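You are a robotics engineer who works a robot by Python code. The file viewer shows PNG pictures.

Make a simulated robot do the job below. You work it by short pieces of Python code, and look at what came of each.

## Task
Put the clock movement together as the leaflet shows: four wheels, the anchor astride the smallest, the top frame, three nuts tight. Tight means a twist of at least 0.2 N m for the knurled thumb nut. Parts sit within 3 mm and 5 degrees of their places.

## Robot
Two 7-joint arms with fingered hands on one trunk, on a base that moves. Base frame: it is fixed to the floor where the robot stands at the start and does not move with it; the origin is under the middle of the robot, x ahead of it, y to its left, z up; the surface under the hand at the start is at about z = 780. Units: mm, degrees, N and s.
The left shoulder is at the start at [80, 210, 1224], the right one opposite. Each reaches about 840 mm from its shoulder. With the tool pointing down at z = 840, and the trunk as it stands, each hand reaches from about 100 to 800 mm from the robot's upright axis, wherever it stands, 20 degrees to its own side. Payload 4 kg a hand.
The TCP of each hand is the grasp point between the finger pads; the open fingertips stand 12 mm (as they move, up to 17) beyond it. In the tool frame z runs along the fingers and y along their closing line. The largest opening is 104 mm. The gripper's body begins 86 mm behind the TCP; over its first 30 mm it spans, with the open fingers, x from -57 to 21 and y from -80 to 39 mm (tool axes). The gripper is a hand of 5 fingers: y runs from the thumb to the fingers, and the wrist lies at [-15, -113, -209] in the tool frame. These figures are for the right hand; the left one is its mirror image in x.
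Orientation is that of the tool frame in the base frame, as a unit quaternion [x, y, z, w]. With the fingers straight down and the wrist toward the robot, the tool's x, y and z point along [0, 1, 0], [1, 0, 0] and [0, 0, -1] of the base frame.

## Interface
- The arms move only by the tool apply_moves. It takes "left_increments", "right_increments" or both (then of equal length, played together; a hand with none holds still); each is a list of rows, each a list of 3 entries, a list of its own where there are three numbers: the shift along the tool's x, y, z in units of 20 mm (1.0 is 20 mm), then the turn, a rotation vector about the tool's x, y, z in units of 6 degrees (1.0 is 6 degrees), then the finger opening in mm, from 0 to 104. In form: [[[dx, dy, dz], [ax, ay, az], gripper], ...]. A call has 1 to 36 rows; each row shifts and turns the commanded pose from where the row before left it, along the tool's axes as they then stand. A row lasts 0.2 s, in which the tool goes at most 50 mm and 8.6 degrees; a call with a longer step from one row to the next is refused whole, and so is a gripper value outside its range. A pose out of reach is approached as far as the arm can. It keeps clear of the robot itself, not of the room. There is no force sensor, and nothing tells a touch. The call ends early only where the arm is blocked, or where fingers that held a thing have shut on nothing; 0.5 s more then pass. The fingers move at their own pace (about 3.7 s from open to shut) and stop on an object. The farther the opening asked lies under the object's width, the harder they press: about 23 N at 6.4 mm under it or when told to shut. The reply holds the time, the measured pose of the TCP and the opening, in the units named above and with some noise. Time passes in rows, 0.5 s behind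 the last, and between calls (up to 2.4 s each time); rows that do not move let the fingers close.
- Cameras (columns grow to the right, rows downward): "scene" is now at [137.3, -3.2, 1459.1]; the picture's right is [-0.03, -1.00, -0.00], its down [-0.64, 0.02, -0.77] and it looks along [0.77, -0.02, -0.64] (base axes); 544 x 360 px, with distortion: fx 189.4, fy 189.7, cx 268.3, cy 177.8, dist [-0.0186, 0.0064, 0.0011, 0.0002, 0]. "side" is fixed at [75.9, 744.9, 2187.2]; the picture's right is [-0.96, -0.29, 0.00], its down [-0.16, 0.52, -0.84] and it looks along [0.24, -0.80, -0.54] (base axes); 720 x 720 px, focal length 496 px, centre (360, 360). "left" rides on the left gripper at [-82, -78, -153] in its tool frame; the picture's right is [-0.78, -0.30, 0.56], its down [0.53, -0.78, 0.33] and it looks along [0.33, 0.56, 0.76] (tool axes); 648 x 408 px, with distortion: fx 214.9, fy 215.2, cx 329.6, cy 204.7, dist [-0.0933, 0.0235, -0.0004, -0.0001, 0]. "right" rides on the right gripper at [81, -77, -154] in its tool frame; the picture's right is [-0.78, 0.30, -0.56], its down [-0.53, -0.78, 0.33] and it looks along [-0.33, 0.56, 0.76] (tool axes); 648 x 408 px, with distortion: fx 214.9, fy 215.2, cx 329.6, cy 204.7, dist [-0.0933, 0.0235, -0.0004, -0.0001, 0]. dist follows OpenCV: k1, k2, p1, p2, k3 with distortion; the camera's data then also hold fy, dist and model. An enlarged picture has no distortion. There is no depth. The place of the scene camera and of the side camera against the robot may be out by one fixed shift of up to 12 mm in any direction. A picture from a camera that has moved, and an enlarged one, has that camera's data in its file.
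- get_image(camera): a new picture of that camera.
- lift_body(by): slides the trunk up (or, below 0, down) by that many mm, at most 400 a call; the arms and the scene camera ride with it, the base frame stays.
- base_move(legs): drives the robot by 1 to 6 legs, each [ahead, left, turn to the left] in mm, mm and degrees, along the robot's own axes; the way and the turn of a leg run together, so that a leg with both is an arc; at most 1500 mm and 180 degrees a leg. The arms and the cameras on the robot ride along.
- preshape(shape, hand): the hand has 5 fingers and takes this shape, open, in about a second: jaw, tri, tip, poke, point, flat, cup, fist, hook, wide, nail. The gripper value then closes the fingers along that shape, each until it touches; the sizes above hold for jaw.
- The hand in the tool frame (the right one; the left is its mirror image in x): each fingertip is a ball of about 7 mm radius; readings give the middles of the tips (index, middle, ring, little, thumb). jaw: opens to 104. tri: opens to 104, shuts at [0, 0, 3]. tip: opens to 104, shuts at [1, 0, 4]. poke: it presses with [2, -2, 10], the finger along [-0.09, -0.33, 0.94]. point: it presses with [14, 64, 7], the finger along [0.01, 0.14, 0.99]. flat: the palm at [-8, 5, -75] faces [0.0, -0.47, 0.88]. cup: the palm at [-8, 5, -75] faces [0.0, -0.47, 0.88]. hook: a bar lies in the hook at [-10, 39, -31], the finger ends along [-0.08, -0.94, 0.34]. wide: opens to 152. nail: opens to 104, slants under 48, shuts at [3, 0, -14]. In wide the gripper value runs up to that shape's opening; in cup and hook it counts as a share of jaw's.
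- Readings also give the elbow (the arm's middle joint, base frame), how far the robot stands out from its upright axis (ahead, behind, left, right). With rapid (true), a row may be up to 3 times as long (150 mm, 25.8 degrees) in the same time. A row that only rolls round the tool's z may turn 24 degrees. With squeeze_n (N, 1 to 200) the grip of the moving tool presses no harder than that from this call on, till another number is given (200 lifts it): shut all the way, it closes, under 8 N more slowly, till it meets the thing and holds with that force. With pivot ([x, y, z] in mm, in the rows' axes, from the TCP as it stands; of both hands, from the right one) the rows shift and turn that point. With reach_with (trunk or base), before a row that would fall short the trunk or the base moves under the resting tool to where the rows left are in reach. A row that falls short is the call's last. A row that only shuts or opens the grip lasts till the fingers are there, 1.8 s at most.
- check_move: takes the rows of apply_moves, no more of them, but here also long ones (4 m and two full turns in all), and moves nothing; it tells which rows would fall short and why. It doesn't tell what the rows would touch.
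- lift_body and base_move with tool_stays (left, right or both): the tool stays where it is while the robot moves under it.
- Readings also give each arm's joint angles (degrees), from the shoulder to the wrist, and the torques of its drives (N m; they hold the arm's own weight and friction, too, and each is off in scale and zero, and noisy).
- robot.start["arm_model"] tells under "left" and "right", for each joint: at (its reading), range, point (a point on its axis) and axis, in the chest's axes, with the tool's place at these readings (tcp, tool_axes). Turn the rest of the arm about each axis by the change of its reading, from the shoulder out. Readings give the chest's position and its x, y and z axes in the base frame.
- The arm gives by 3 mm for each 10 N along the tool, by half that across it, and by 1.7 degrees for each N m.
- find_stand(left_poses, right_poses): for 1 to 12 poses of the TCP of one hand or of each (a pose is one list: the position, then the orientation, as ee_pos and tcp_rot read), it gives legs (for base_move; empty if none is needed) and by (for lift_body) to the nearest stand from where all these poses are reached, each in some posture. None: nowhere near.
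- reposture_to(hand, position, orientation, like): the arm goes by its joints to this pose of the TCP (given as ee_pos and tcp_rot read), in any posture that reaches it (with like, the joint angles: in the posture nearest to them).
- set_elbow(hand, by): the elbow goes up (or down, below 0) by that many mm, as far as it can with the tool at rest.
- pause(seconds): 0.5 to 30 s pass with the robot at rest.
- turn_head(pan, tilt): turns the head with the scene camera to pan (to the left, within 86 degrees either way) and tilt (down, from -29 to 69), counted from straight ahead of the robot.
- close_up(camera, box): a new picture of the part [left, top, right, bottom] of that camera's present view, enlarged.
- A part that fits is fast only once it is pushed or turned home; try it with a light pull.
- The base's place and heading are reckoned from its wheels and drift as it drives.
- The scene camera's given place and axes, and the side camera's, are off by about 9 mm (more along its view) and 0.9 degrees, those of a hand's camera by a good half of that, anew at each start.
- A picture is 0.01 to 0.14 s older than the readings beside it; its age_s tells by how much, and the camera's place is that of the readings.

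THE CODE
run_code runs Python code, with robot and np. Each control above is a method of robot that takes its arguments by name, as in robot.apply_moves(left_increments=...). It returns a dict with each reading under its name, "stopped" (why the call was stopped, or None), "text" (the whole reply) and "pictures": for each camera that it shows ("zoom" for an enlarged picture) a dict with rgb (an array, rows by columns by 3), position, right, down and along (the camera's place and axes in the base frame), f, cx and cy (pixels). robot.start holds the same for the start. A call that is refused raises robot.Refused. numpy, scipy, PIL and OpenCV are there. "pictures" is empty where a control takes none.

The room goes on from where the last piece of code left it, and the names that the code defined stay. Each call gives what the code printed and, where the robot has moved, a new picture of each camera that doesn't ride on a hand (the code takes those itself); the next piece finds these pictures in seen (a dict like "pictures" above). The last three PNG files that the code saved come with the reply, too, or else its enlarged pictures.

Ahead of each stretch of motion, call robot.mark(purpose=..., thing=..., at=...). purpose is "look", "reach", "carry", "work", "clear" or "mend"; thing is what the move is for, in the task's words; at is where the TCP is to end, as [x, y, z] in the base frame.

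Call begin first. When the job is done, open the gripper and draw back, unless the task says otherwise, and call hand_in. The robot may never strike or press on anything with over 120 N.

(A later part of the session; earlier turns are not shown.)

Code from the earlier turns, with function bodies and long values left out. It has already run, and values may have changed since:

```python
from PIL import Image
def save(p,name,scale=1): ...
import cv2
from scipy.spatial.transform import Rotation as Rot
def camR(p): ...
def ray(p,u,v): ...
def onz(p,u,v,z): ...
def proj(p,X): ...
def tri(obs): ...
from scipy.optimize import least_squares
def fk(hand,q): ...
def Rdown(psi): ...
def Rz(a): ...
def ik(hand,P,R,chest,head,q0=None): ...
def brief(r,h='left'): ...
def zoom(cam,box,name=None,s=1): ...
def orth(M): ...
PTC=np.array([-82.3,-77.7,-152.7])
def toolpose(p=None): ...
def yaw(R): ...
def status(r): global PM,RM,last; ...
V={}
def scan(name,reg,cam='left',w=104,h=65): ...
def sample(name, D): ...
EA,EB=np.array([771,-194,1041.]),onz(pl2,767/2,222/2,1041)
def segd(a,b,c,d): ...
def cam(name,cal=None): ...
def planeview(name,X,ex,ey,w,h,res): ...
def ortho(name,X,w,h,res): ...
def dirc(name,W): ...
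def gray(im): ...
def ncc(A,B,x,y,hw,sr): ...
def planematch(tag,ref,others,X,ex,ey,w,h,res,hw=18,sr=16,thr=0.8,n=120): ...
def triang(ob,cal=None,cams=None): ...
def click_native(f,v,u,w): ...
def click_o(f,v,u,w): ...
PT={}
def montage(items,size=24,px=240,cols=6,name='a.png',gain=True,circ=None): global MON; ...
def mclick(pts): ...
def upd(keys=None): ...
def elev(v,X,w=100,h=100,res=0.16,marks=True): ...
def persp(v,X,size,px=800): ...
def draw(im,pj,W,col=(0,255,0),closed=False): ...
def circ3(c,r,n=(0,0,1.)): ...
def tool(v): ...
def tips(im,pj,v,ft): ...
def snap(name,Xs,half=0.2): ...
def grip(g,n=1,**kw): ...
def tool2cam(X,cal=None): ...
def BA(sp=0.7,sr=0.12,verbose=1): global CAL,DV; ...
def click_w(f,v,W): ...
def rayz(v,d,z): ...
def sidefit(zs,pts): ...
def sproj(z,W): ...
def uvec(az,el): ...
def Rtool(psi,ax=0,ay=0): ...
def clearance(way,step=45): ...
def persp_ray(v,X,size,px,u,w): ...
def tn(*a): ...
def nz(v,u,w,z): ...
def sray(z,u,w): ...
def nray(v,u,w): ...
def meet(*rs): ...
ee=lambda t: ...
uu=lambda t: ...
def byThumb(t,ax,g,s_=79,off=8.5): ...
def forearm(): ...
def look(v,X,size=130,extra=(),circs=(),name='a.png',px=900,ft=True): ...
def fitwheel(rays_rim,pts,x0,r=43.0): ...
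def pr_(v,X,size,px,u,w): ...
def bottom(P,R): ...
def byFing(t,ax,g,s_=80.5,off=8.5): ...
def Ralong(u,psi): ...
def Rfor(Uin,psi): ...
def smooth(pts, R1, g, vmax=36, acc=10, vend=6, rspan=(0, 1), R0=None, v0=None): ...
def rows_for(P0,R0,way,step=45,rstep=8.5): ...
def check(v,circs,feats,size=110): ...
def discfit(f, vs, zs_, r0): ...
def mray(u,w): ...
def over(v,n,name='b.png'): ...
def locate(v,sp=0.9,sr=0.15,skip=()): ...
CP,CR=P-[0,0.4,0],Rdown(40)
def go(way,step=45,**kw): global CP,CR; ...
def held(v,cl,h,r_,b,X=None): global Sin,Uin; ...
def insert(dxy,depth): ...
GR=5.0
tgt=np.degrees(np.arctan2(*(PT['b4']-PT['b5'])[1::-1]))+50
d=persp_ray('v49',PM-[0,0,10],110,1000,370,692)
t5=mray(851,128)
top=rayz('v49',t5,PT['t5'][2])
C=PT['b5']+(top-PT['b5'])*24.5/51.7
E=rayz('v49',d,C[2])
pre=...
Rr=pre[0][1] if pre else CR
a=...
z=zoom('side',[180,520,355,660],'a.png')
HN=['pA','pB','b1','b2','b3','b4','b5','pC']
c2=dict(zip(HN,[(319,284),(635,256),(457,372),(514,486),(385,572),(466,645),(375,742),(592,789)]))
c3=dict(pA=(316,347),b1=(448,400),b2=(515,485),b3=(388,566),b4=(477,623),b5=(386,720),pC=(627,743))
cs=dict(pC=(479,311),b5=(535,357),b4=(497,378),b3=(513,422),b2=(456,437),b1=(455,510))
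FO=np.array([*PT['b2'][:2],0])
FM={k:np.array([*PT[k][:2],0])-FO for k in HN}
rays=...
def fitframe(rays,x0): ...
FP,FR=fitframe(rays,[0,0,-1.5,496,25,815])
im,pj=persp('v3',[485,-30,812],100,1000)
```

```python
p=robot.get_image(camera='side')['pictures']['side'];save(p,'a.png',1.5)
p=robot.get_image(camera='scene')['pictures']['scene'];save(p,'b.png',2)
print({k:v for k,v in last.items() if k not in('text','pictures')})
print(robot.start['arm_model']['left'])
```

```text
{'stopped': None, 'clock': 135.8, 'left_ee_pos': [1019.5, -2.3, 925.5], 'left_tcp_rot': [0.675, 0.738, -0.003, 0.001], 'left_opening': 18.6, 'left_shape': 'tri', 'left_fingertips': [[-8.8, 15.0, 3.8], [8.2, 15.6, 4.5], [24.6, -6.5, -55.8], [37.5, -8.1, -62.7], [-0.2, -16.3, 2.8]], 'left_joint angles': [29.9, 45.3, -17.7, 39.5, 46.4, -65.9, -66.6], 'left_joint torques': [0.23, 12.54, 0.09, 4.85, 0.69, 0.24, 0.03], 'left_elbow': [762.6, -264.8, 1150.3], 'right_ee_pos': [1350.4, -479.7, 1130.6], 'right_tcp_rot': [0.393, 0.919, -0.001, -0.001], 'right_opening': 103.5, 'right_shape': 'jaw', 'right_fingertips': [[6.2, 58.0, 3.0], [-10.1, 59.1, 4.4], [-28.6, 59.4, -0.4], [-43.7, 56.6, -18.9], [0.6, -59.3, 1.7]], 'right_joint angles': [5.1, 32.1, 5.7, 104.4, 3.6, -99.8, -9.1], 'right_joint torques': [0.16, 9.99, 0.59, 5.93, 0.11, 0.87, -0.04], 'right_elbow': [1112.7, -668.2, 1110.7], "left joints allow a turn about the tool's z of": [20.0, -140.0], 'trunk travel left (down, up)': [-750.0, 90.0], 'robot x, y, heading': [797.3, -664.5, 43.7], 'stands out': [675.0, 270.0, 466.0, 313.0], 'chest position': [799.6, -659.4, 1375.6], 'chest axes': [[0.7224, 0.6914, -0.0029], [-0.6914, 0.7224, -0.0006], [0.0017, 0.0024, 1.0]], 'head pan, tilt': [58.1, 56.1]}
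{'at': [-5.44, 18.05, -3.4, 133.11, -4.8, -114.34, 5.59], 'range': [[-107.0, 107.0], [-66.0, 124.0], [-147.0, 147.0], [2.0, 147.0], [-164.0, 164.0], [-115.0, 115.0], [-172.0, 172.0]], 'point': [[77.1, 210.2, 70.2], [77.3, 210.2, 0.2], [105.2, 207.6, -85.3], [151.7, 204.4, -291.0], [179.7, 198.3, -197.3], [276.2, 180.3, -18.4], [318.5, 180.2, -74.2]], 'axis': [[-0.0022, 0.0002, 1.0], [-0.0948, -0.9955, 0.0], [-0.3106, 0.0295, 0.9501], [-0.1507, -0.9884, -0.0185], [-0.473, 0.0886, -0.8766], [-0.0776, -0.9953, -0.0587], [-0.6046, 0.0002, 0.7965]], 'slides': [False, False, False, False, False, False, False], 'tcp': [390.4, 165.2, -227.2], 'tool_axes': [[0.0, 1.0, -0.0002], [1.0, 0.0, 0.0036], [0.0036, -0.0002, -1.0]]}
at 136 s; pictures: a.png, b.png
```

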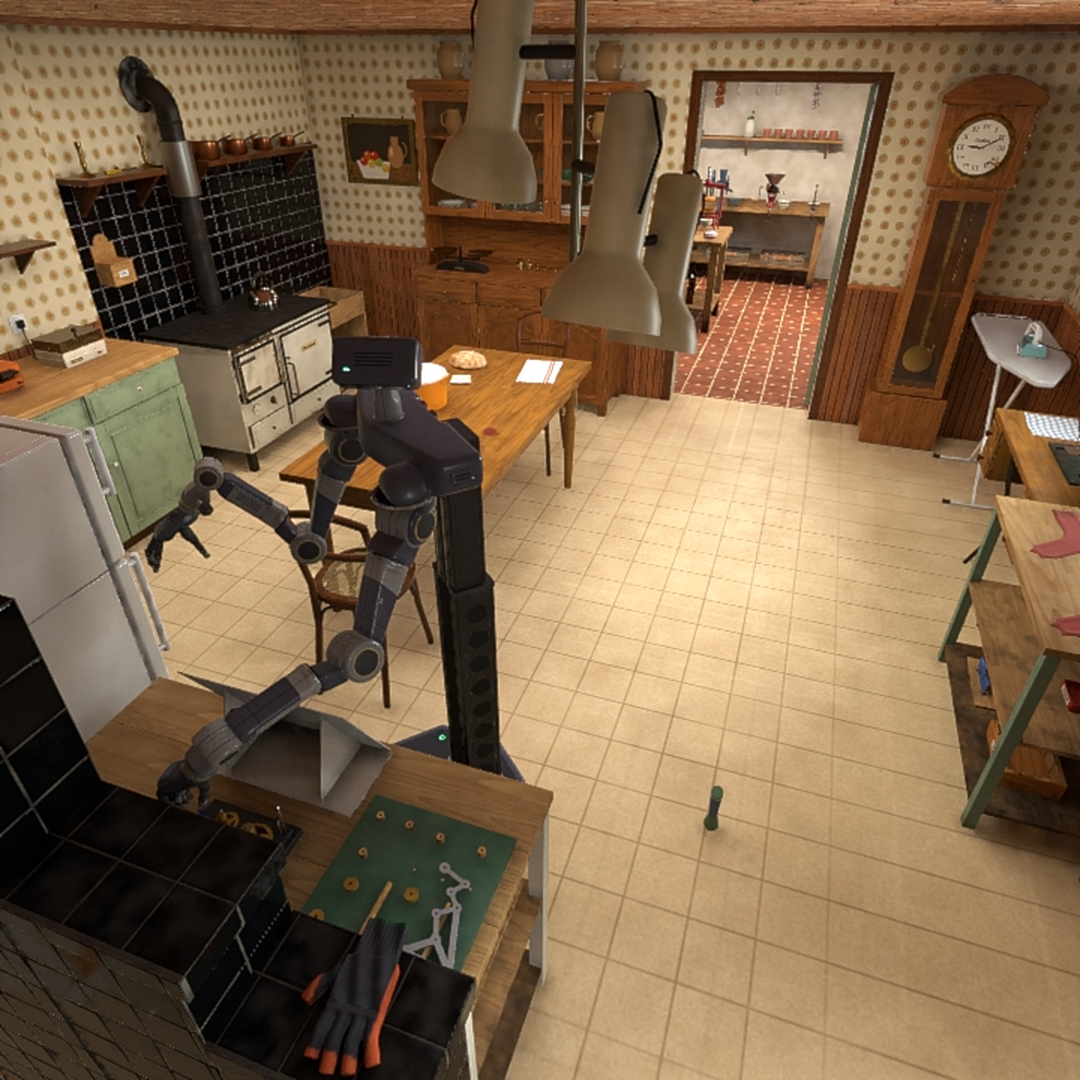

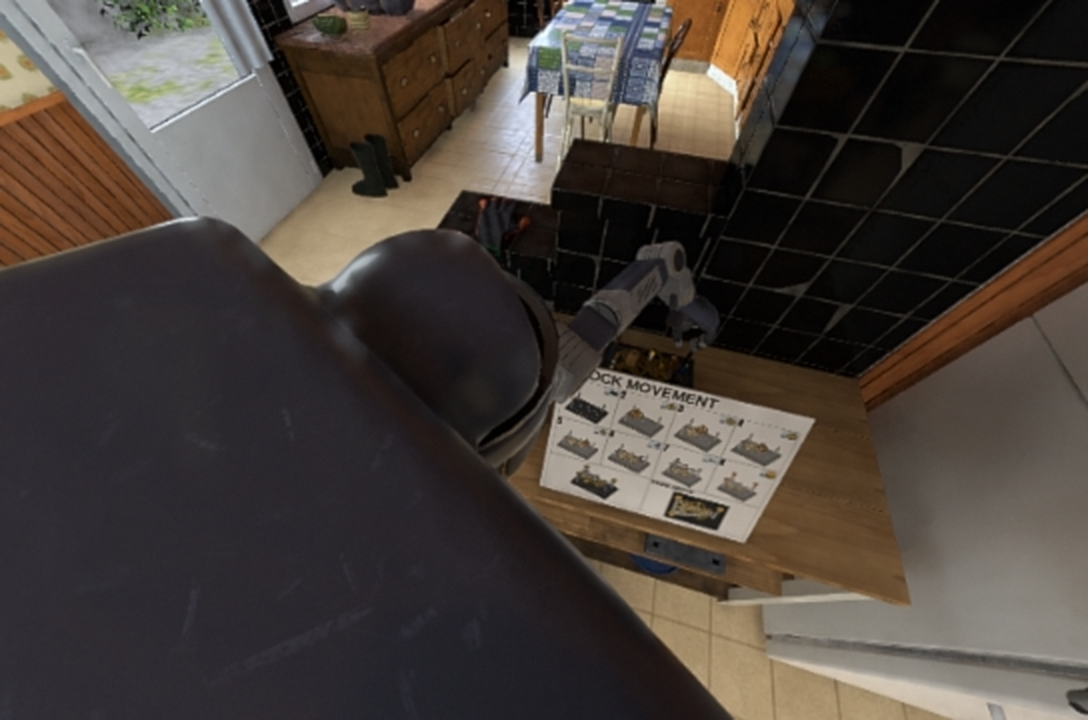

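```python
TH=107.
# grip in frame coordinates
d12=(FM['b2']-FM['b1']);d12/=np.linalg.norm(d12);n12=np.array([-d12[1],d12[0],0]);dA3=(FM['b3']-FM['pA']);dA3/=np.linalg.norm(dA3);nA3=np.array([-dA3[1],dA3[0],0])
print(np.degrees(np.arctan2(n12[1],n12[0])),np.degrees(np.arctan2(nA3[1],nA3[0])),np.linalg.norm(FM['b2']-FM['b1']))
mid=(FM['b1']+FM['b2'])/2+4.5*n12;u=np.array([np.cos(np.radians(TH)),np.sin(np.radians(TH)),0]);wd=((mid-FM['pA'])@nA3+6)/(u@nA3);print('width',wd)
GF=mid-u*wd/2+[0,0,-3.5+3.3];GFR=Rdown(TH)
Pg,Rg=FP+FR@GF,FR@GFR;Pp,Rp=FO+[0,0,878.5]+GF,GFR
print(GF,Pg,Pp)
def ev(P,R,bx,cz,hd=43.7,by=-659.4):
    q,e,pts=ik('left',P,R,np.array([bx,by,cz]),hd,np.array(last['left_joint angles']));c=P+R@PTC
    return (int(segd(pts[3],pts[5],EA,EB)),round(e),int(q[3]))
for bx in (800,750,700,650,600,550,500):
    print(bx,[(cz,ev(Pg,Rg,bx,cz)) for cz in (1150,1200,1250,1300,1375)])
for bx in (950,900,850,800,750,700,650,600):
    print(bx,[(cz,ev(Pp,Rp,bx,cz)) for cz in (1250,1300,1375,1420,1460)])
```

```text
111.00390262211248 104.24990213396126 48.78151706973928
width 45.50264223418789
[-17.73 -26.3   -0.2 ] [468.29  43.96 810.36] [945.64 -19.12 878.3 ]
800 [(1150, (229, 27, 2)), (1200, (229, 36, 2)), (1250, (236, 47, 2)), (1300, (248, 61, 2)), (1375, (271, 86, 2))]
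750 [(1150, (272, 8, 2)), (1200, (263, 17, 2)), (1250, (262, 29, 2)), (1300, (270, 43, 2)), (1375, (291, 69, 2))]
700 [(1150, (301, 0, 19)), (1200, (305, 1, 2)), (1250, (297, 13, 2)), (1300, (294, 28, 2)), (1375, (312, 54, 2))]
650 [(1150, (329, 0, 34)), (1200, (322, 0, 24)), (1250, (330, 0, 5)), (1300, (327, 14, 2)), (1375, (333, 41, 2))]
600 [(1150, (359, 0, 43)), (1200, (349, 0, 36)), (1250, (347, 0, 24)), (1300, (362, 2, 2)), (1375, (356, 30, 2))]
550 [(1150, (389, 0, 50)), (1200, (379, 0, 43)), (1250, (374, 0, 33)), (1300, (379, 0, 16)), (1375, (383, 21, 2))]
500 [(1150, (419, 0, 54)), (1200, (409, 0, 48)), (1250, (403, 0, 38)), (1300, (405, 0, 24)), (1375, (411, 15, 2))]
950 [(1250, (8, 0, 95)), (1300, (23, 0, 89)), (1375, (43, 0, 77)), (1420, (55, 0, 68)), (1460, (64, 0, 58))]
900 [(1250, (8, 0, 90)), (1300, (23, 0, 84)), (1375, (44, 0, 73)), (1420, (56, 0, 63)), (1460, (66, 0, 54))]
850 [(1250, (8, 0, 85)), (1300, (23, 0, 79)), (1375, (45, 0, 67)), (1420, (58, 0, 57)), (1460, (68, 0, 47))]
800 [(1250, (10, 0, 77)), (1300, (25, 0, 71)), (1375, (48, 0, 59)), (1420, (61, 0, 49)), (1460, (72, 0, 38))]
750 [(1250, (13, 0, 69)), (1300, (29, 0, 62)), (1375, (53, 0, 49)), (1420, (67, 0, 38)), (1460, (78, 0, 23))]
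700 [(1250, (19, 0, 57)), (1300, (36, 0, 51)), (1375, (61, 0, 35)), (1420, (76, 0, 20)), (1460, (84, 6, 2))]
650 [(1250, (29, 0, 43)), (1300, (47, 0, 35)), (1375, (75, 0, 13)), (1420, (81, 12, 2)), (1460, (81, 30, 2))]
600 [(1250, (48, 0, 23)), (1300, (69, 0, 7)), (1375, (77, 20, 2)), (1420, (78, 37, 2)), (1460, (80, 55, 2))]
at 136 s; pictures: none, as the robot has not moved
```

```python
print(robot.start['stands out'])
z2=zoom('side',[240,460,420,680],'a.png')
p0=robot.start['pictures']['side'];Image.fromarray(p0['rgb'][420:720,380:720]).resize((1020,900),Image.BICUBIC).save('b.png')
def sz(zz,u,w,h):
    o,d=sray(zz,u,w);return o+d*(h-o[2])/d[2]
print(sz(p0,553/1.5,792/1.5,781),sz(p0,390/1.5,745/1.5,781),sz(p0,160/1.5,678/1.5,781),sz(p0,543/1.5,980/1.5,0))
p=robot.get_image(camera='right')['pictures']['right'];save(p,'c.png',2)
```

```text
[603.0, 270.0, 280.0, 313.0]
[ 357.8  -329.02  781.  ] [ 774.03 -356.73  781.  ] [1469.92 -405.17  781.  ] [ 371.23 -305.82    0.  ]
at 136 s; pictures: a.png, b.png, c.png
```

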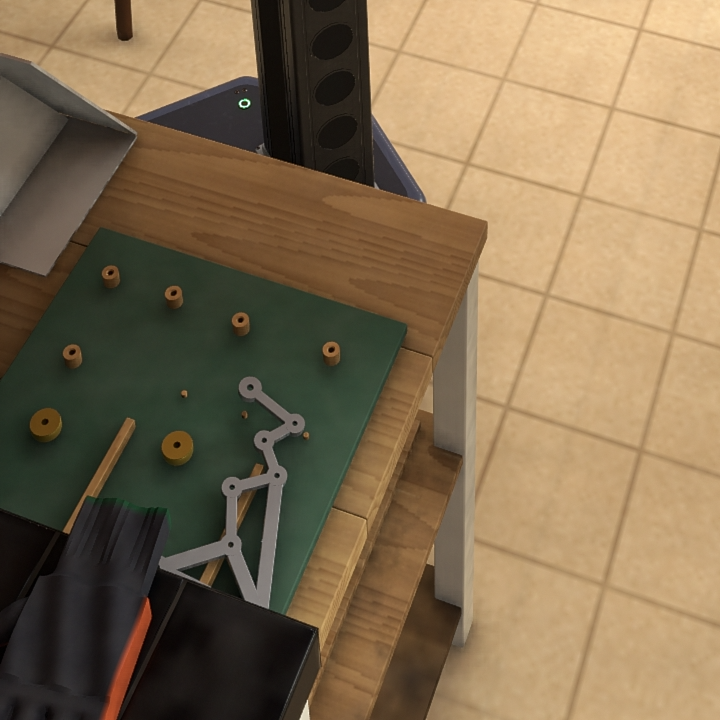

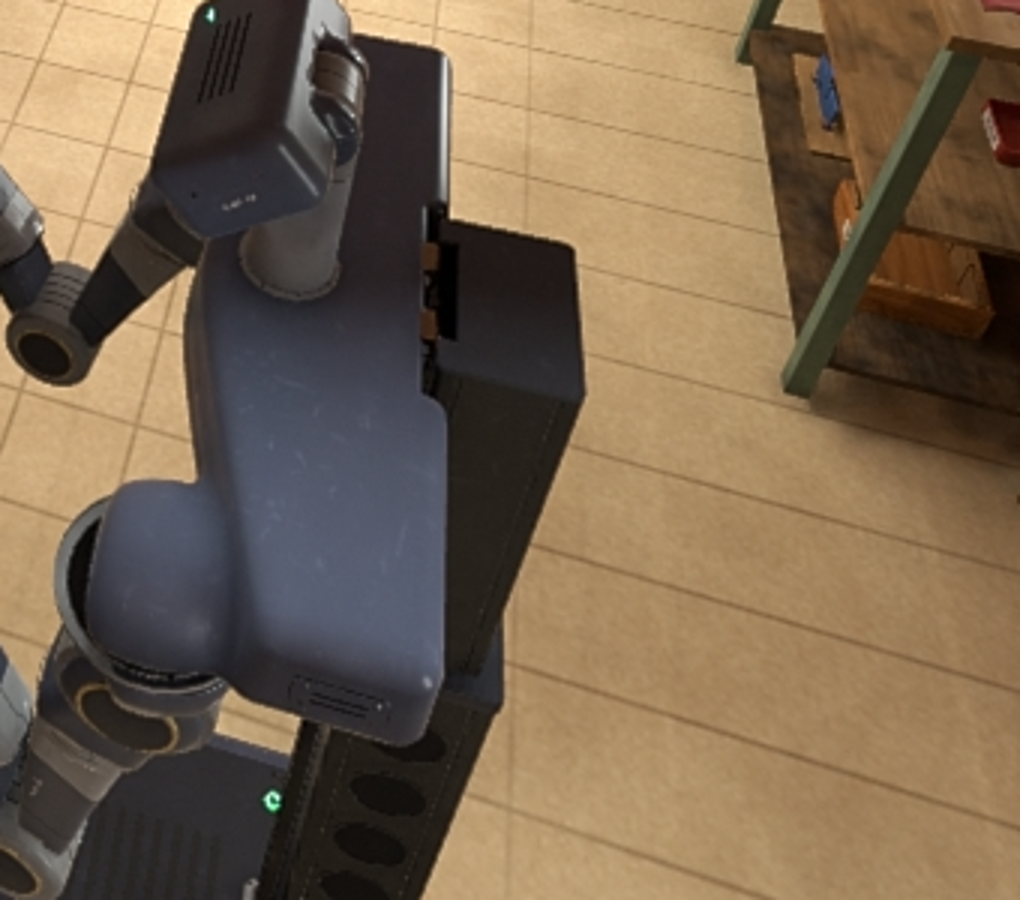

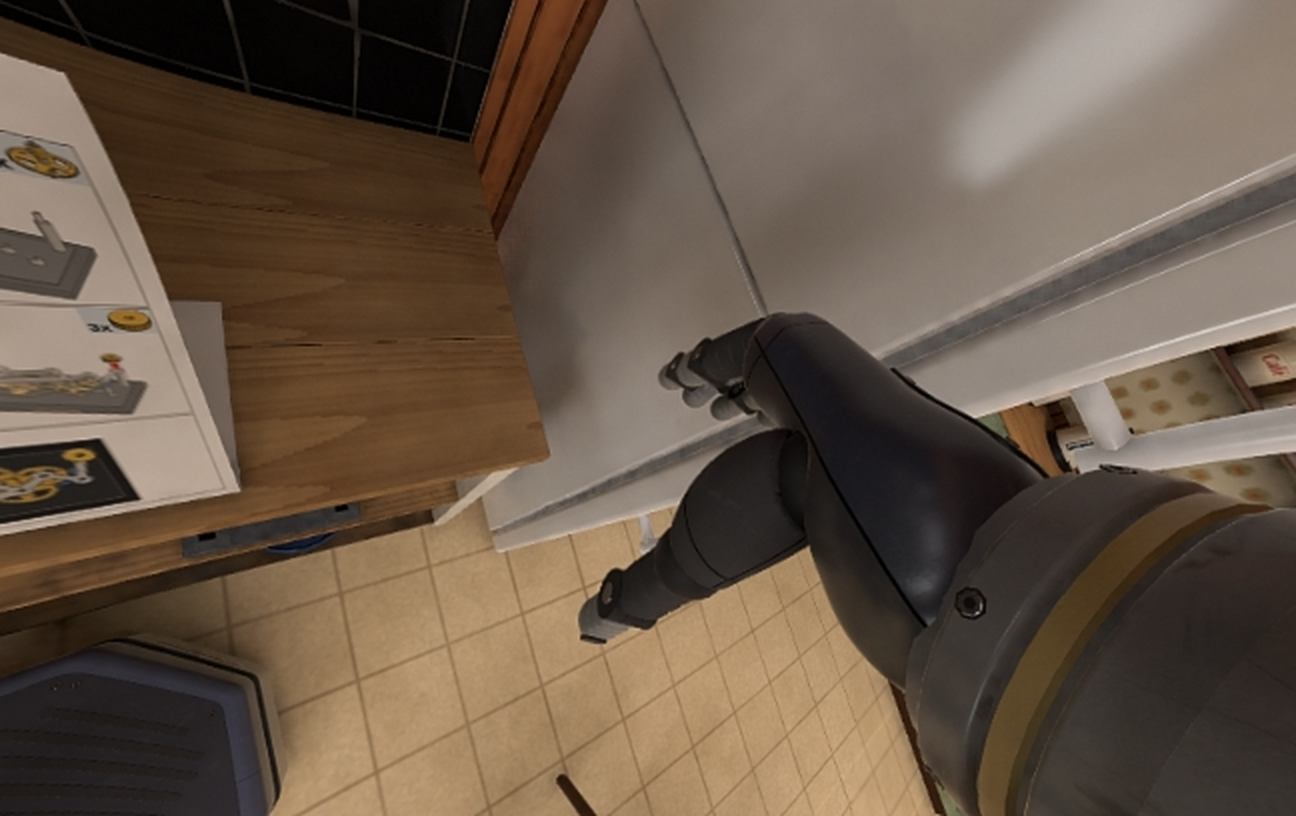

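```python
robot.mark(purpose='reach',thing='top frame',at=Pg.tolist())
Pa=Pg+FR[:,2]*75   # approach point
way=smooth([CP,[960,0,975],[820,25,1020],Pa+[220,0,145]],Rg,62,vmax=45,acc=12,vend=8)
print(clearance(way));go(way)
def wmove(dx,dy,dh=0,**kw):
    global CP,CR
    x,y,h=last['robot x, y, heading'];l=Rz(h).T@[dx,dy,0];r=robot.base_move(legs=[[float(l[0]),float(l[1]),dh]],**kw);status(r)
    x1,y1,h1=r['robot x, y, heading'];print(r['robot x, y, heading'])
    if not kw: CP=Rz(h1-h)@(CP-[x,y,0])+[x1,y1,0];CR=Rz(h1-h)@CR
    return r
def lift(by,**kw):
    global CP
    z0=last['chest position'][2];r=robot.lift_body(by=by,**kw);status(r)
    if not kw: CP=CP+[0,0,by]
    print('chest dz',r['chest position'][2]-z0,'CP',CP);return r
r=wmove(-220,0)
if not r['stopped']:
    lift(-145)
    snap('v51',[FP+FR@FM[k] for k in HN]+[Pg,[553,0,800],[457,-128,807],[551,-135,807],[672,10,800],[705,85,800],PM])
    im,pj=persp('v51',Pg,260,1000)
    for k in HN: draw(im,pj,FP+circ3(FM[k],2.5+(.8 if k[0]=='p' else 0))@FR.T,(255,0,0))
    Image.fromarray(im).save('a.png');save(V['v51'][0],'b.png',2)
```

```text
11 rows; min forearm 101 min cam 121 max ik err 0 min elbow angle 43
[(101, 121, 0, 43), (103, 128, 0, 48), (105, 139, 0, 55), (108, 151, 0, 59), (116, 163, 0, 61), (129, 172, 0, 60), (144, 186, 0, 58), (162, 208, 0, 54), (178, 231, 0, 50), (191, 248, 0, 46), (198, 258, 0, 43)]
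t 138.6 stop None | cam-tcp [ 673.01   48.13 1028.21] yaw 17.44 z-tilt [11.3  -0.79] | read [672.3, 49.6, 1029.0] open 59.4 
   q [69.4, 51.8, -4.7, 42.2, 51.5, -97.7, -86.4] tq [-0.21, 13.59, -0.2, 4.46, 1.07, 0.05, 0.02] elbow [621.0, -251.2, 1172.5] chest [799.1, -658.6, 1374.5]
   cmd [ 673.73   44.67 1028.93] err [-0.72  3.47 -0.72]
t 140.9 stop None | cam-tcp [ 453.99   47.73 1029.4 ] yaw 17.31 z-tilt [11.21 -0.75] | read [455.0, 47.8, 1029.8] open 59.4 
   q [69.4, 51.7, -4.7, 42.4, 51.5, -97.8, -86.3] tq [-0.55, 13.02, -0.19, 4.55, 1.05, 0.09, 0.04] elbow [404.4, -250.9, 1175.9] chest [577.9, -659.0, 1375.2]
[578.0, -663.0, 43.6]
t 143.2 stop None | cam-tcp [454.48  47.08 885.55] yaw 17.17 z-tilt [11.11 -0.72] | read [454.9, 47.8, 885.2] open 59.4 
   q [69.4, 51.8, -4.5, 42.5, 51.4, -97.9, -86.3] tq [-0.17, 13.06, -0.05, 4.15, 1.04, 0.11, -0.03] elbow [403.6, -251.0, 1029.4] chest [580.7, -659.9, 1229.6]
chest dz -145.60000000000014 CP [455.67  46.38 883.93]
at 143 s; pictures: scene, side, a.png, b.png
```

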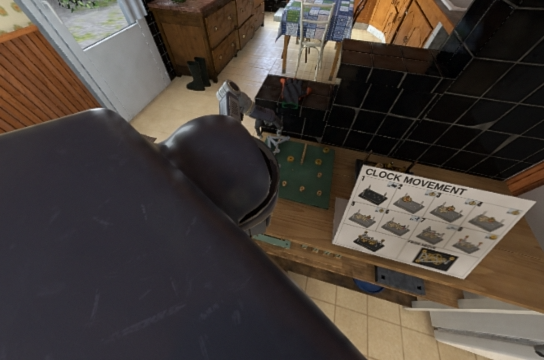

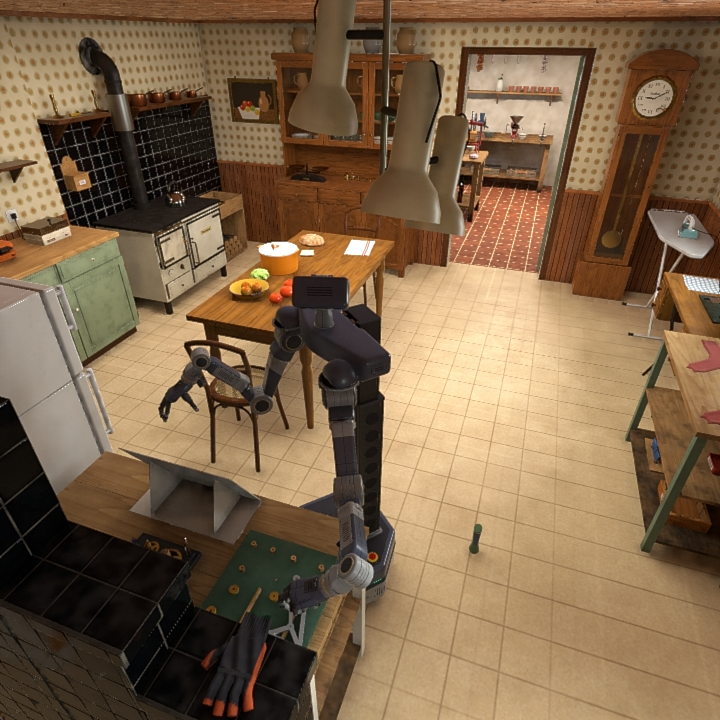

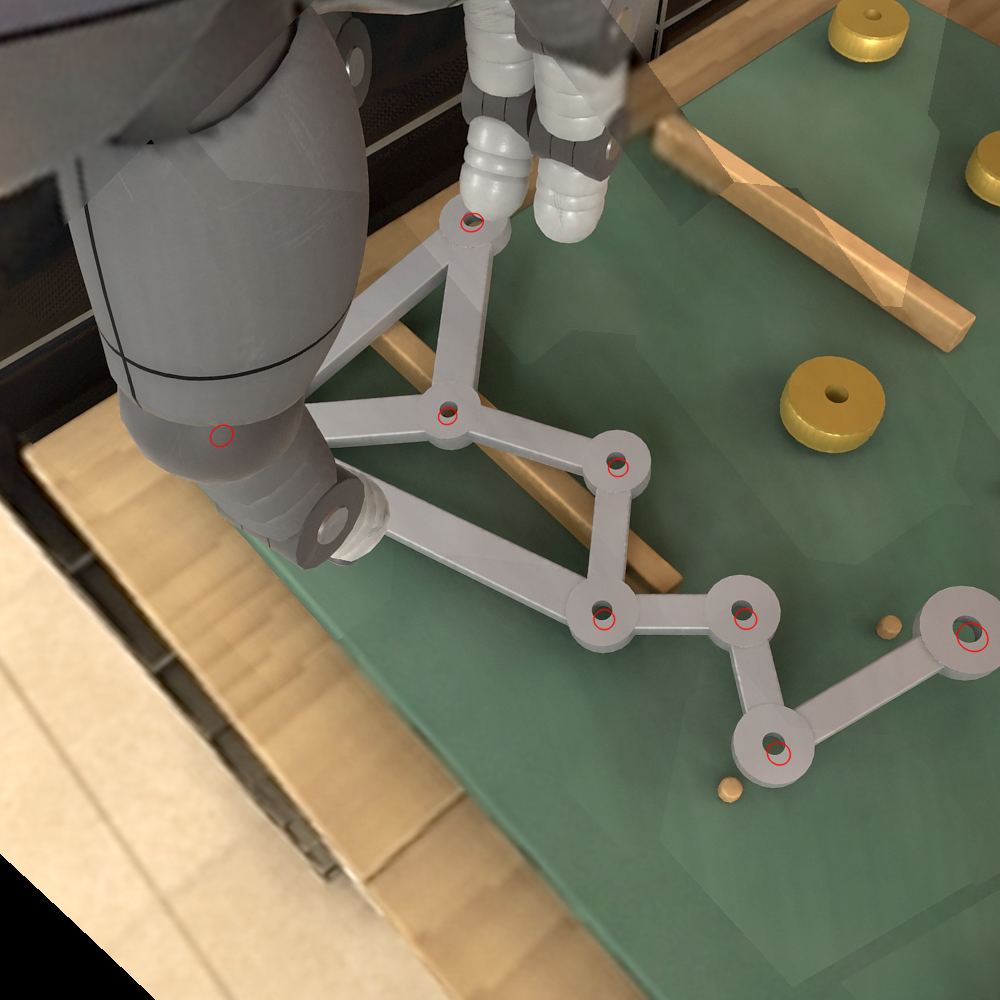

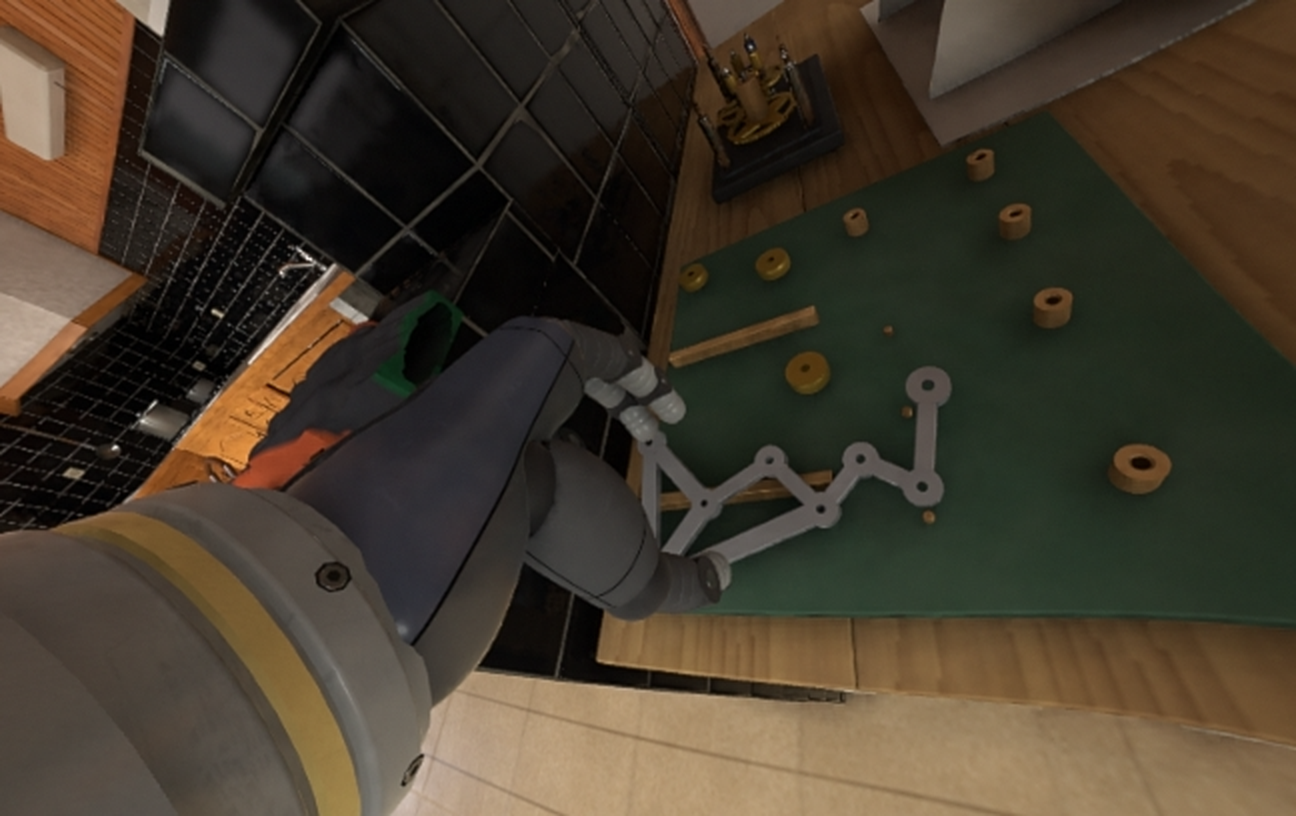

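```python
from scipy.ndimage import map_coordinates,gaussian_filter
from scipy.optimize import minimize
def circfit(g,res,rads,srch=3.0,signs=None,wts=None):
    # centre (px) of concentric circles in grey tile g
    g=gaussian_filter(np.log(g.astype(float)+15),0.15/res);gy,gx=np.gradient(g);t=np.linspace(0,2*np.pi,72,endpoint=False);c,s=np.cos(t),np.sin(t);n=g.shape[0]
    def sc(x):
        tot=0
        for i,r in enumerate(rads):
            yy,xx=x[1]+r/res*s,x[0]+r/res*c;d=map_coordinates(gx,[yy,xx],order=1)*c+map_coordinates(gy,[yy,xx],order=1)*s
            tot+=(wts[i] if wts else 1)*np.sqrt(np.abs(d)).mean()
        return -tot
    G=np.arange(-srch,srch+.01,0.25)/res+n/2-.5;b=min(((sc((x,y)),x,y) for x in G for y in G))
    return minimize(sc,b[1:],method='Nelder-Mead',options=dict(initial_simplex=np.array(b[1:])+np.array([[0,0],[1,0],[0,1]]))).x
def fauto(v,P,R,keys,name='a.png',srch=3.0):
    res=0.09;n=320;out=np.zeros((n*2,n*4,3),np.uint8);o,_=cam(v);rs=[]
    for i,k in enumerate(keys):
        X=P+R@FM[k];im=planeview(v,X,R[:,0],-R[:,1],n*res,n*res,res);rads=(3.3,10.3) if k[0]=='p' else (2.45,9.0)
        c=circfit(im.mean(2),res,rads,srch);im=np.ascontiguousarray((255*np.clip(im/np.percentile(im,99.7),0,1)**.8).astype(np.uint8))
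        for r in rads: cv2.circle(im,tuple(int(a*16) for a in c),int((r+.35)/res*16),(255,0,0),1,cv2.LINE_AA,4)
        cv2.putText(im,k,(3,14),0,.5,(255,255,0),1);out[i//4*n:(i//4+1)*n,i%4*n:(i%4+1)*n]=im
        W=X+R[:,0]*(c[0]+.5-n/2)*res-R[:,1]*(c[1]+.5-n/2)*res;rs.append((k,o,(W-o)/np.linalg.norm(W-o),1));click_w('W'+k,v,W)
    Image.fromarray(out).save(name)
    return fitframe(rs,np.r_[Rot.from_matrix(R).as_rotvec(),P])
FP1,FR1=fauto('v51',FP,FR,HN[1:])
FP1,FR1=fauto('v51',FP1,FR1,HN[1:],srch=1)
Pt,Rt=tool('v51');print(Pt,FP1+FR1@GF,np.degrees(Rot.from_matrix(FR1@GFR@Rt.T).as_rotvec()));print(last['left_fingertips'])
```

```text
res [('pB', 0.01), ('b1', 0.09), ('b2', 0.19), ('b3', 0.11), ('b4', 0.02), ('b5', 0.05), ('pC', 0.03)]
origin [495.96  28.25 814.99] normal [-0.2   0.02  0.98] tilt 11.64392512140511 yaw -90.46558836839776
res [('pB', 0.02), ('b1', 0.1), ('b2', 0.18), ('b3', 0.1), ('b4', 0.01), ('b5', 0.05), ('pC', 0.03)]
origin [495.94  28.25 814.99] normal [-0.2   0.01  0.98] tilt 11.59971239701069 yaw -90.45362594133964
[454.48  47.08 885.55] [470.36  46.11 809.28] [-0.09 -0.38 -0.18]
[[-8.8, 38.1, 4.5], [8.2, 38.6, 3.7], [24.6, -6.5, -55.8], [37.5, -8.1, -62.7], [-0.2, -38.9, 3.1]]
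at 143 s; pictures: a.png
```

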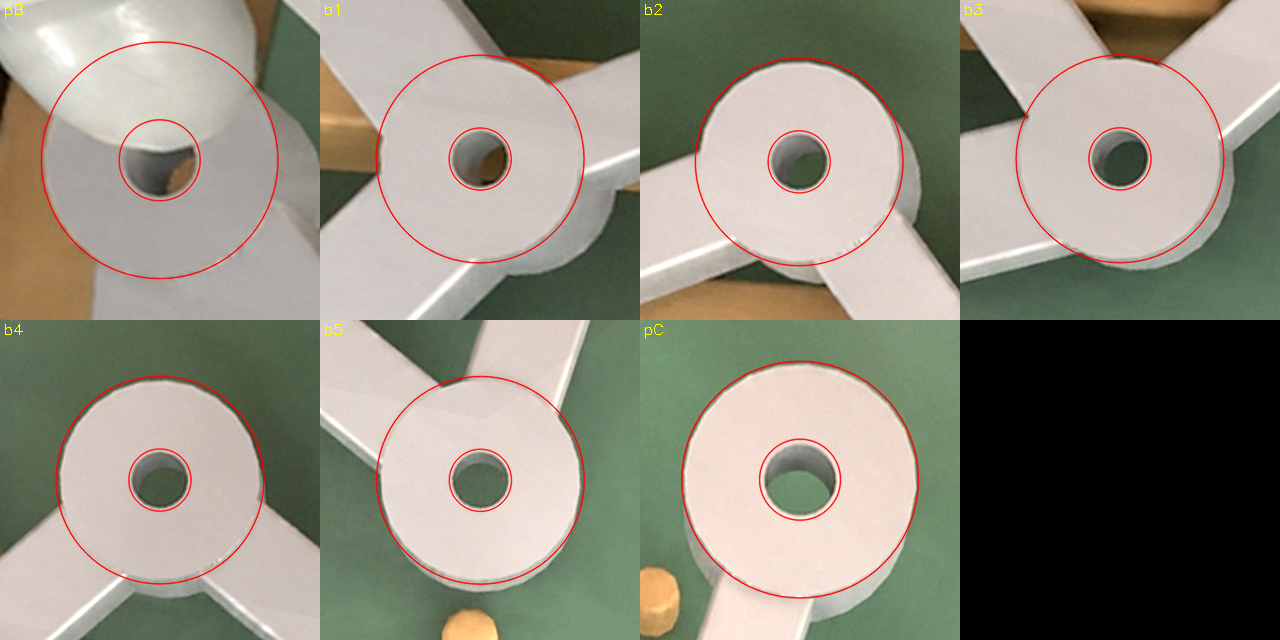

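```python
FP,FR=FP1,FR1
Pg=FP+FR@GF
dR=Rot.from_rotvec(np.radians([0,-0.2,-0.18])).as_matrix()
tgt=CP+(Pg+FR[:,2]*5+CR[:,1]*1.0-Pt)
robot.mark(purpose='reach',thing='top frame',at=Pg.tolist())
go(smooth([CP,tgt],dR@CR,55,vmax=22,acc=6,vend=3))
snap('v52',[FP+FR@FM[k] for k in HN]+[Pg,Pg-CR[:,1]*35,Pg+CR[:,1]*35,[553,0,800],[672,10,800],[705,85,800]])
FP1,FR1=fauto('v52',FP,FR,['b2','b3','b4','b5','pC'])
Pt,Rt=tool('v52');print('grip pt in tool',(FP1+FR1@GF-Pt)@Rt,(Pg-Pt)@Rt,np.degrees(Rot.from_matrix(FR1@GFR@Rt.T).as_rotvec()));print(last['left_fingertips'])
im,pj=persp('v52',Pg,150,1000);tips(im,pj,'v52',last['left_fingertips'])
for k in HN: draw(im,pj,FP1+circ3(FM[k],2.5+(.8 if k[0]=='p' else 0))@FR1.T,(255,0,0))
Image.fromarray(im).save('b.png')
```

```text
t 144.9 stop None | cam-tcp [470.58  46.25 813.21] yaw 17.22 z-tilt [11.11 -0.79] | read [470.7, 48.2, 813.9] open 53.2 
   q [67.4, 49.6, -4.4, 32.4, 50.8, -88.8, -94.4] tq [-0.23, 12.89, -0.03, 4.68, 1.06, -0.06, 0.02] elbow [412.6, -253.9, 1019.1] chest [580.8, -659.7, 1229.6]
   cmd [471.48  45.78 812.75] err [-0.9   0.48  0.47]
res [('b2', 0.1), ('b3', 0.19), ('b4', 0.08), ('b5', 0.07), ('pC', 0.04)]
origin [496.46  27.88 814.97] normal [-0.2   0.01  0.98] tilt 11.326459366367482 yaw -90.2851590190386
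grip pt in tool [-0.35 -0.65  3.76] [ 0.2  -0.97  3.81] [ 0.14 -0.13 -0.06]
[[-9.2, 34.8, 4.2], [8.9, 34.2, 4.0], [25.8, -7.1, -55.8], [35.9, -8.0, -61.7], [-0.9, -34.7, 3.3]]
at 145 s; pictures: scene, side, a.png, b.png
```

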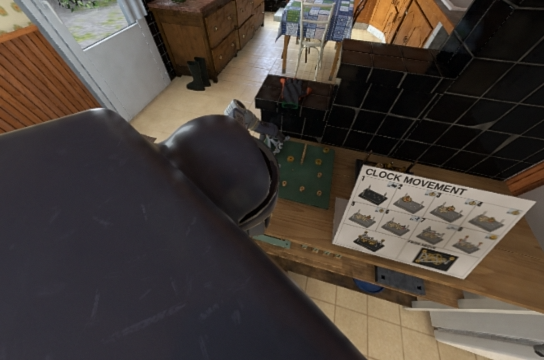

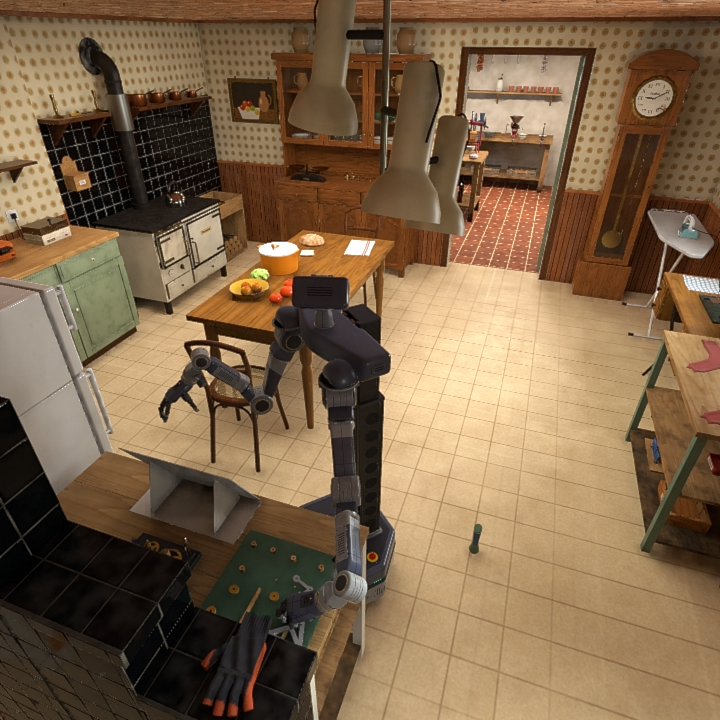

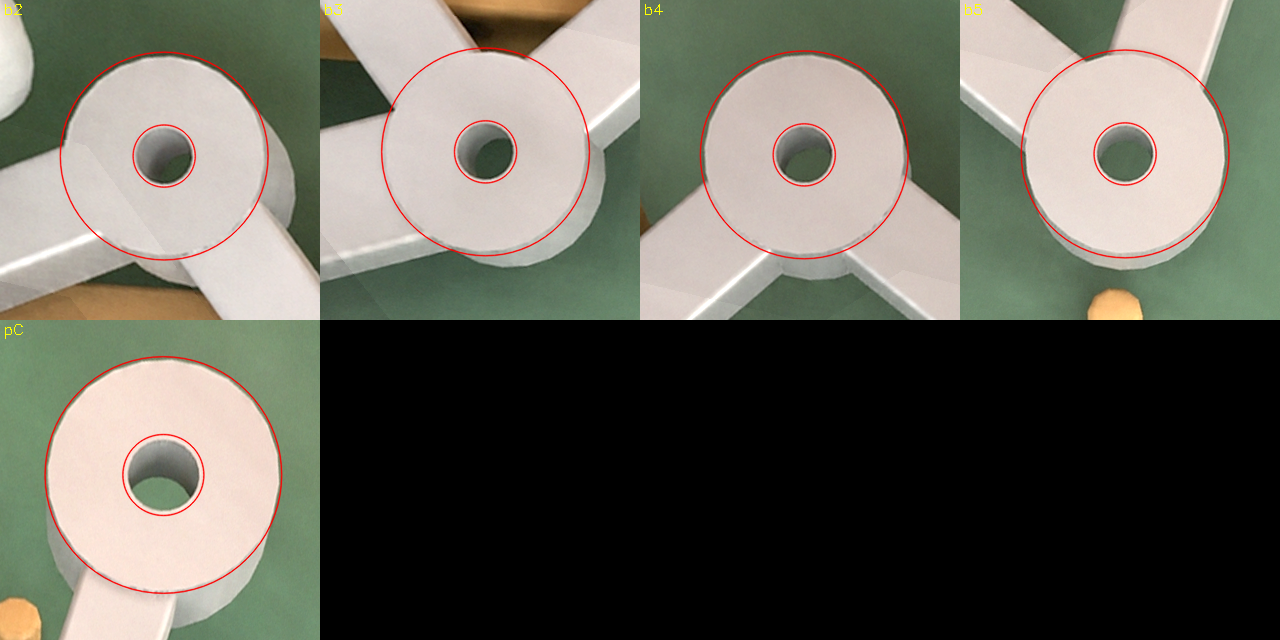

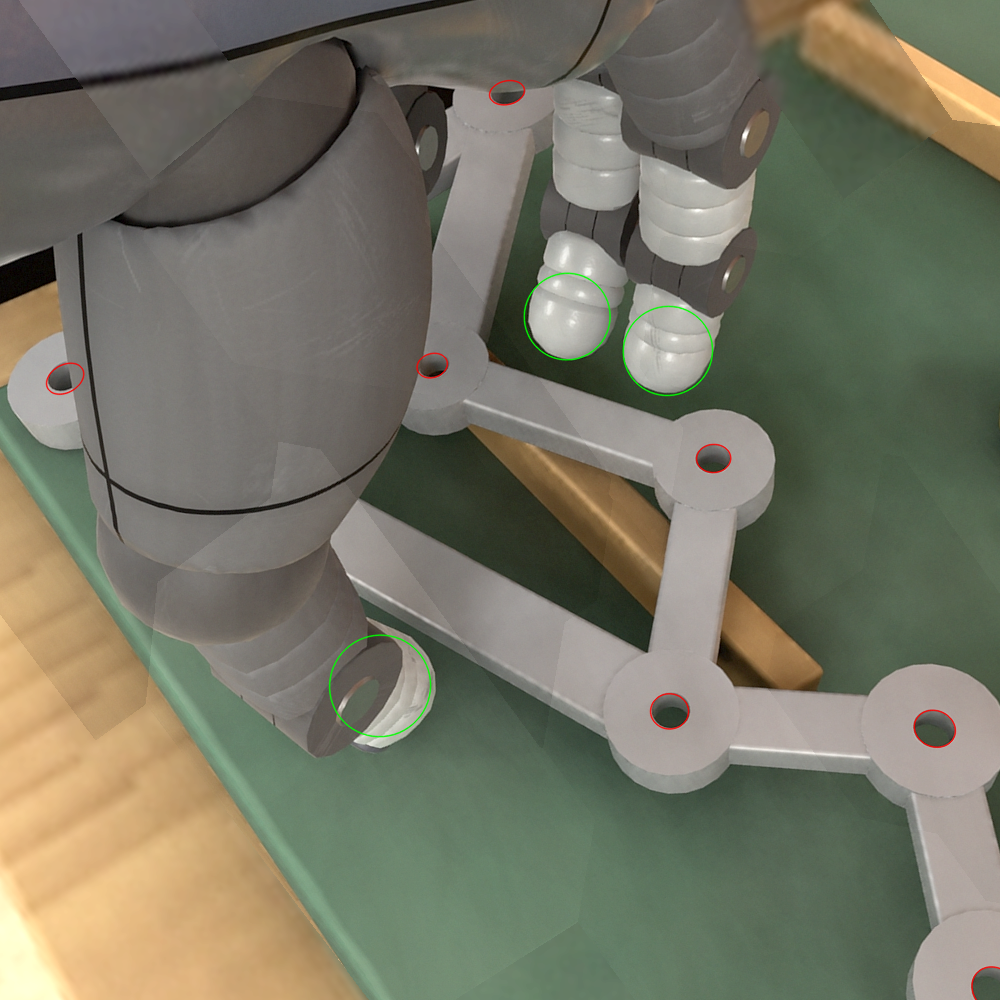

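```python
go([(CP+CR@[0,-0.5,3.3],CR,52)])
grip(38,2)
snap('v53',[FP+FR@FM[k] for k in HN]+[Pg,Pg-CR[:,1]*35,Pg+CR[:,1]*35])
def inhand(v,P0,R0,keys=['b1','b2','b3','b4','b5','pC'],srch=3.0):
    P,R=fauto(v,P0,R0,keys,srch=srch);Pt,Rt=tool(v)
    print('grip pt in tool',(P+R@GF-Pt)@Rt,'rot (tool axes)',np.degrees(Rot.from_matrix(Rt.T@R@GFR).as_rotvec()))
    im,pj=persp(v,Pt,170,1000);tips(im,pj,v,last['left_fingertips'])
    for k in HN: draw(im,pj,P+circ3(FM[k],2.5+(.8 if k[0]=='p' else 0))@R.T,(255,0,0))
    Image.fromarray(im).save('b.png');return (P-Pt)@Rt,Rt.T@R
HP,HR=inhand('v53',FP1,FR1)
```

```text
t 145.4 stop None | cam-tcp [471.12  44.3  809.4 ] yaw 17.24 z-tilt [11.13 -0.81] | read [471.0, 46.4, 809.7] open 52.4 
   q [67.4, 49.4, -4.4, 32.1, 50.8, -88.4, -94.8] tq [-0.27, 13.28, 0.02, 4.4, 1.07, -0.06, -0.03] elbow [414.6, -256.3, 1016.4] chest [580.8, -659.7, 1229.6]
   cmd [471.66  45.6  809.42] err [-0.54 -1.3  -0.02]
t 146.9 stop None | cam-tcp [471.05  44.66 809.59] yaw 17.25 z-tilt [11.11 -0.79] | read [471.0, 46.8, 809.9] open 39.2 
   q [67.4, 49.5, -4.4, 32.0, 50.8, -88.4, -94.8] tq [-0.19, 12.94, -0.11, 4.55, 1.0, -0.12, 0.0] elbow [413.7, -252.1, 1022.4] chest [580.8, -659.8, 1229.6]
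   tips [[-8.6, 27.2, 3.4], [9.3, 27.1, 4.4], [24.9, -6.8, -62.9], [35.6, -6.9, -68.7], [0.5, -28.2, 2.7]]
res [('b1', 0.09), ('b2', 0.2), ('b3', 0.13), ('b4', 0.03), ('b5', 0.09), ('pC', 0.02)]
origin [496.27  26.49 814.15] normal [-0.2   0.01  0.98] tilt 11.484412500124407 yaw -90.60296634221507
grip pt in tool [-0.06 -0.57  1.  ] rot (tool axes) [-0.26 -0.09  0.41]
at 147 s; pictures: scene, side, a.png, b.png
```

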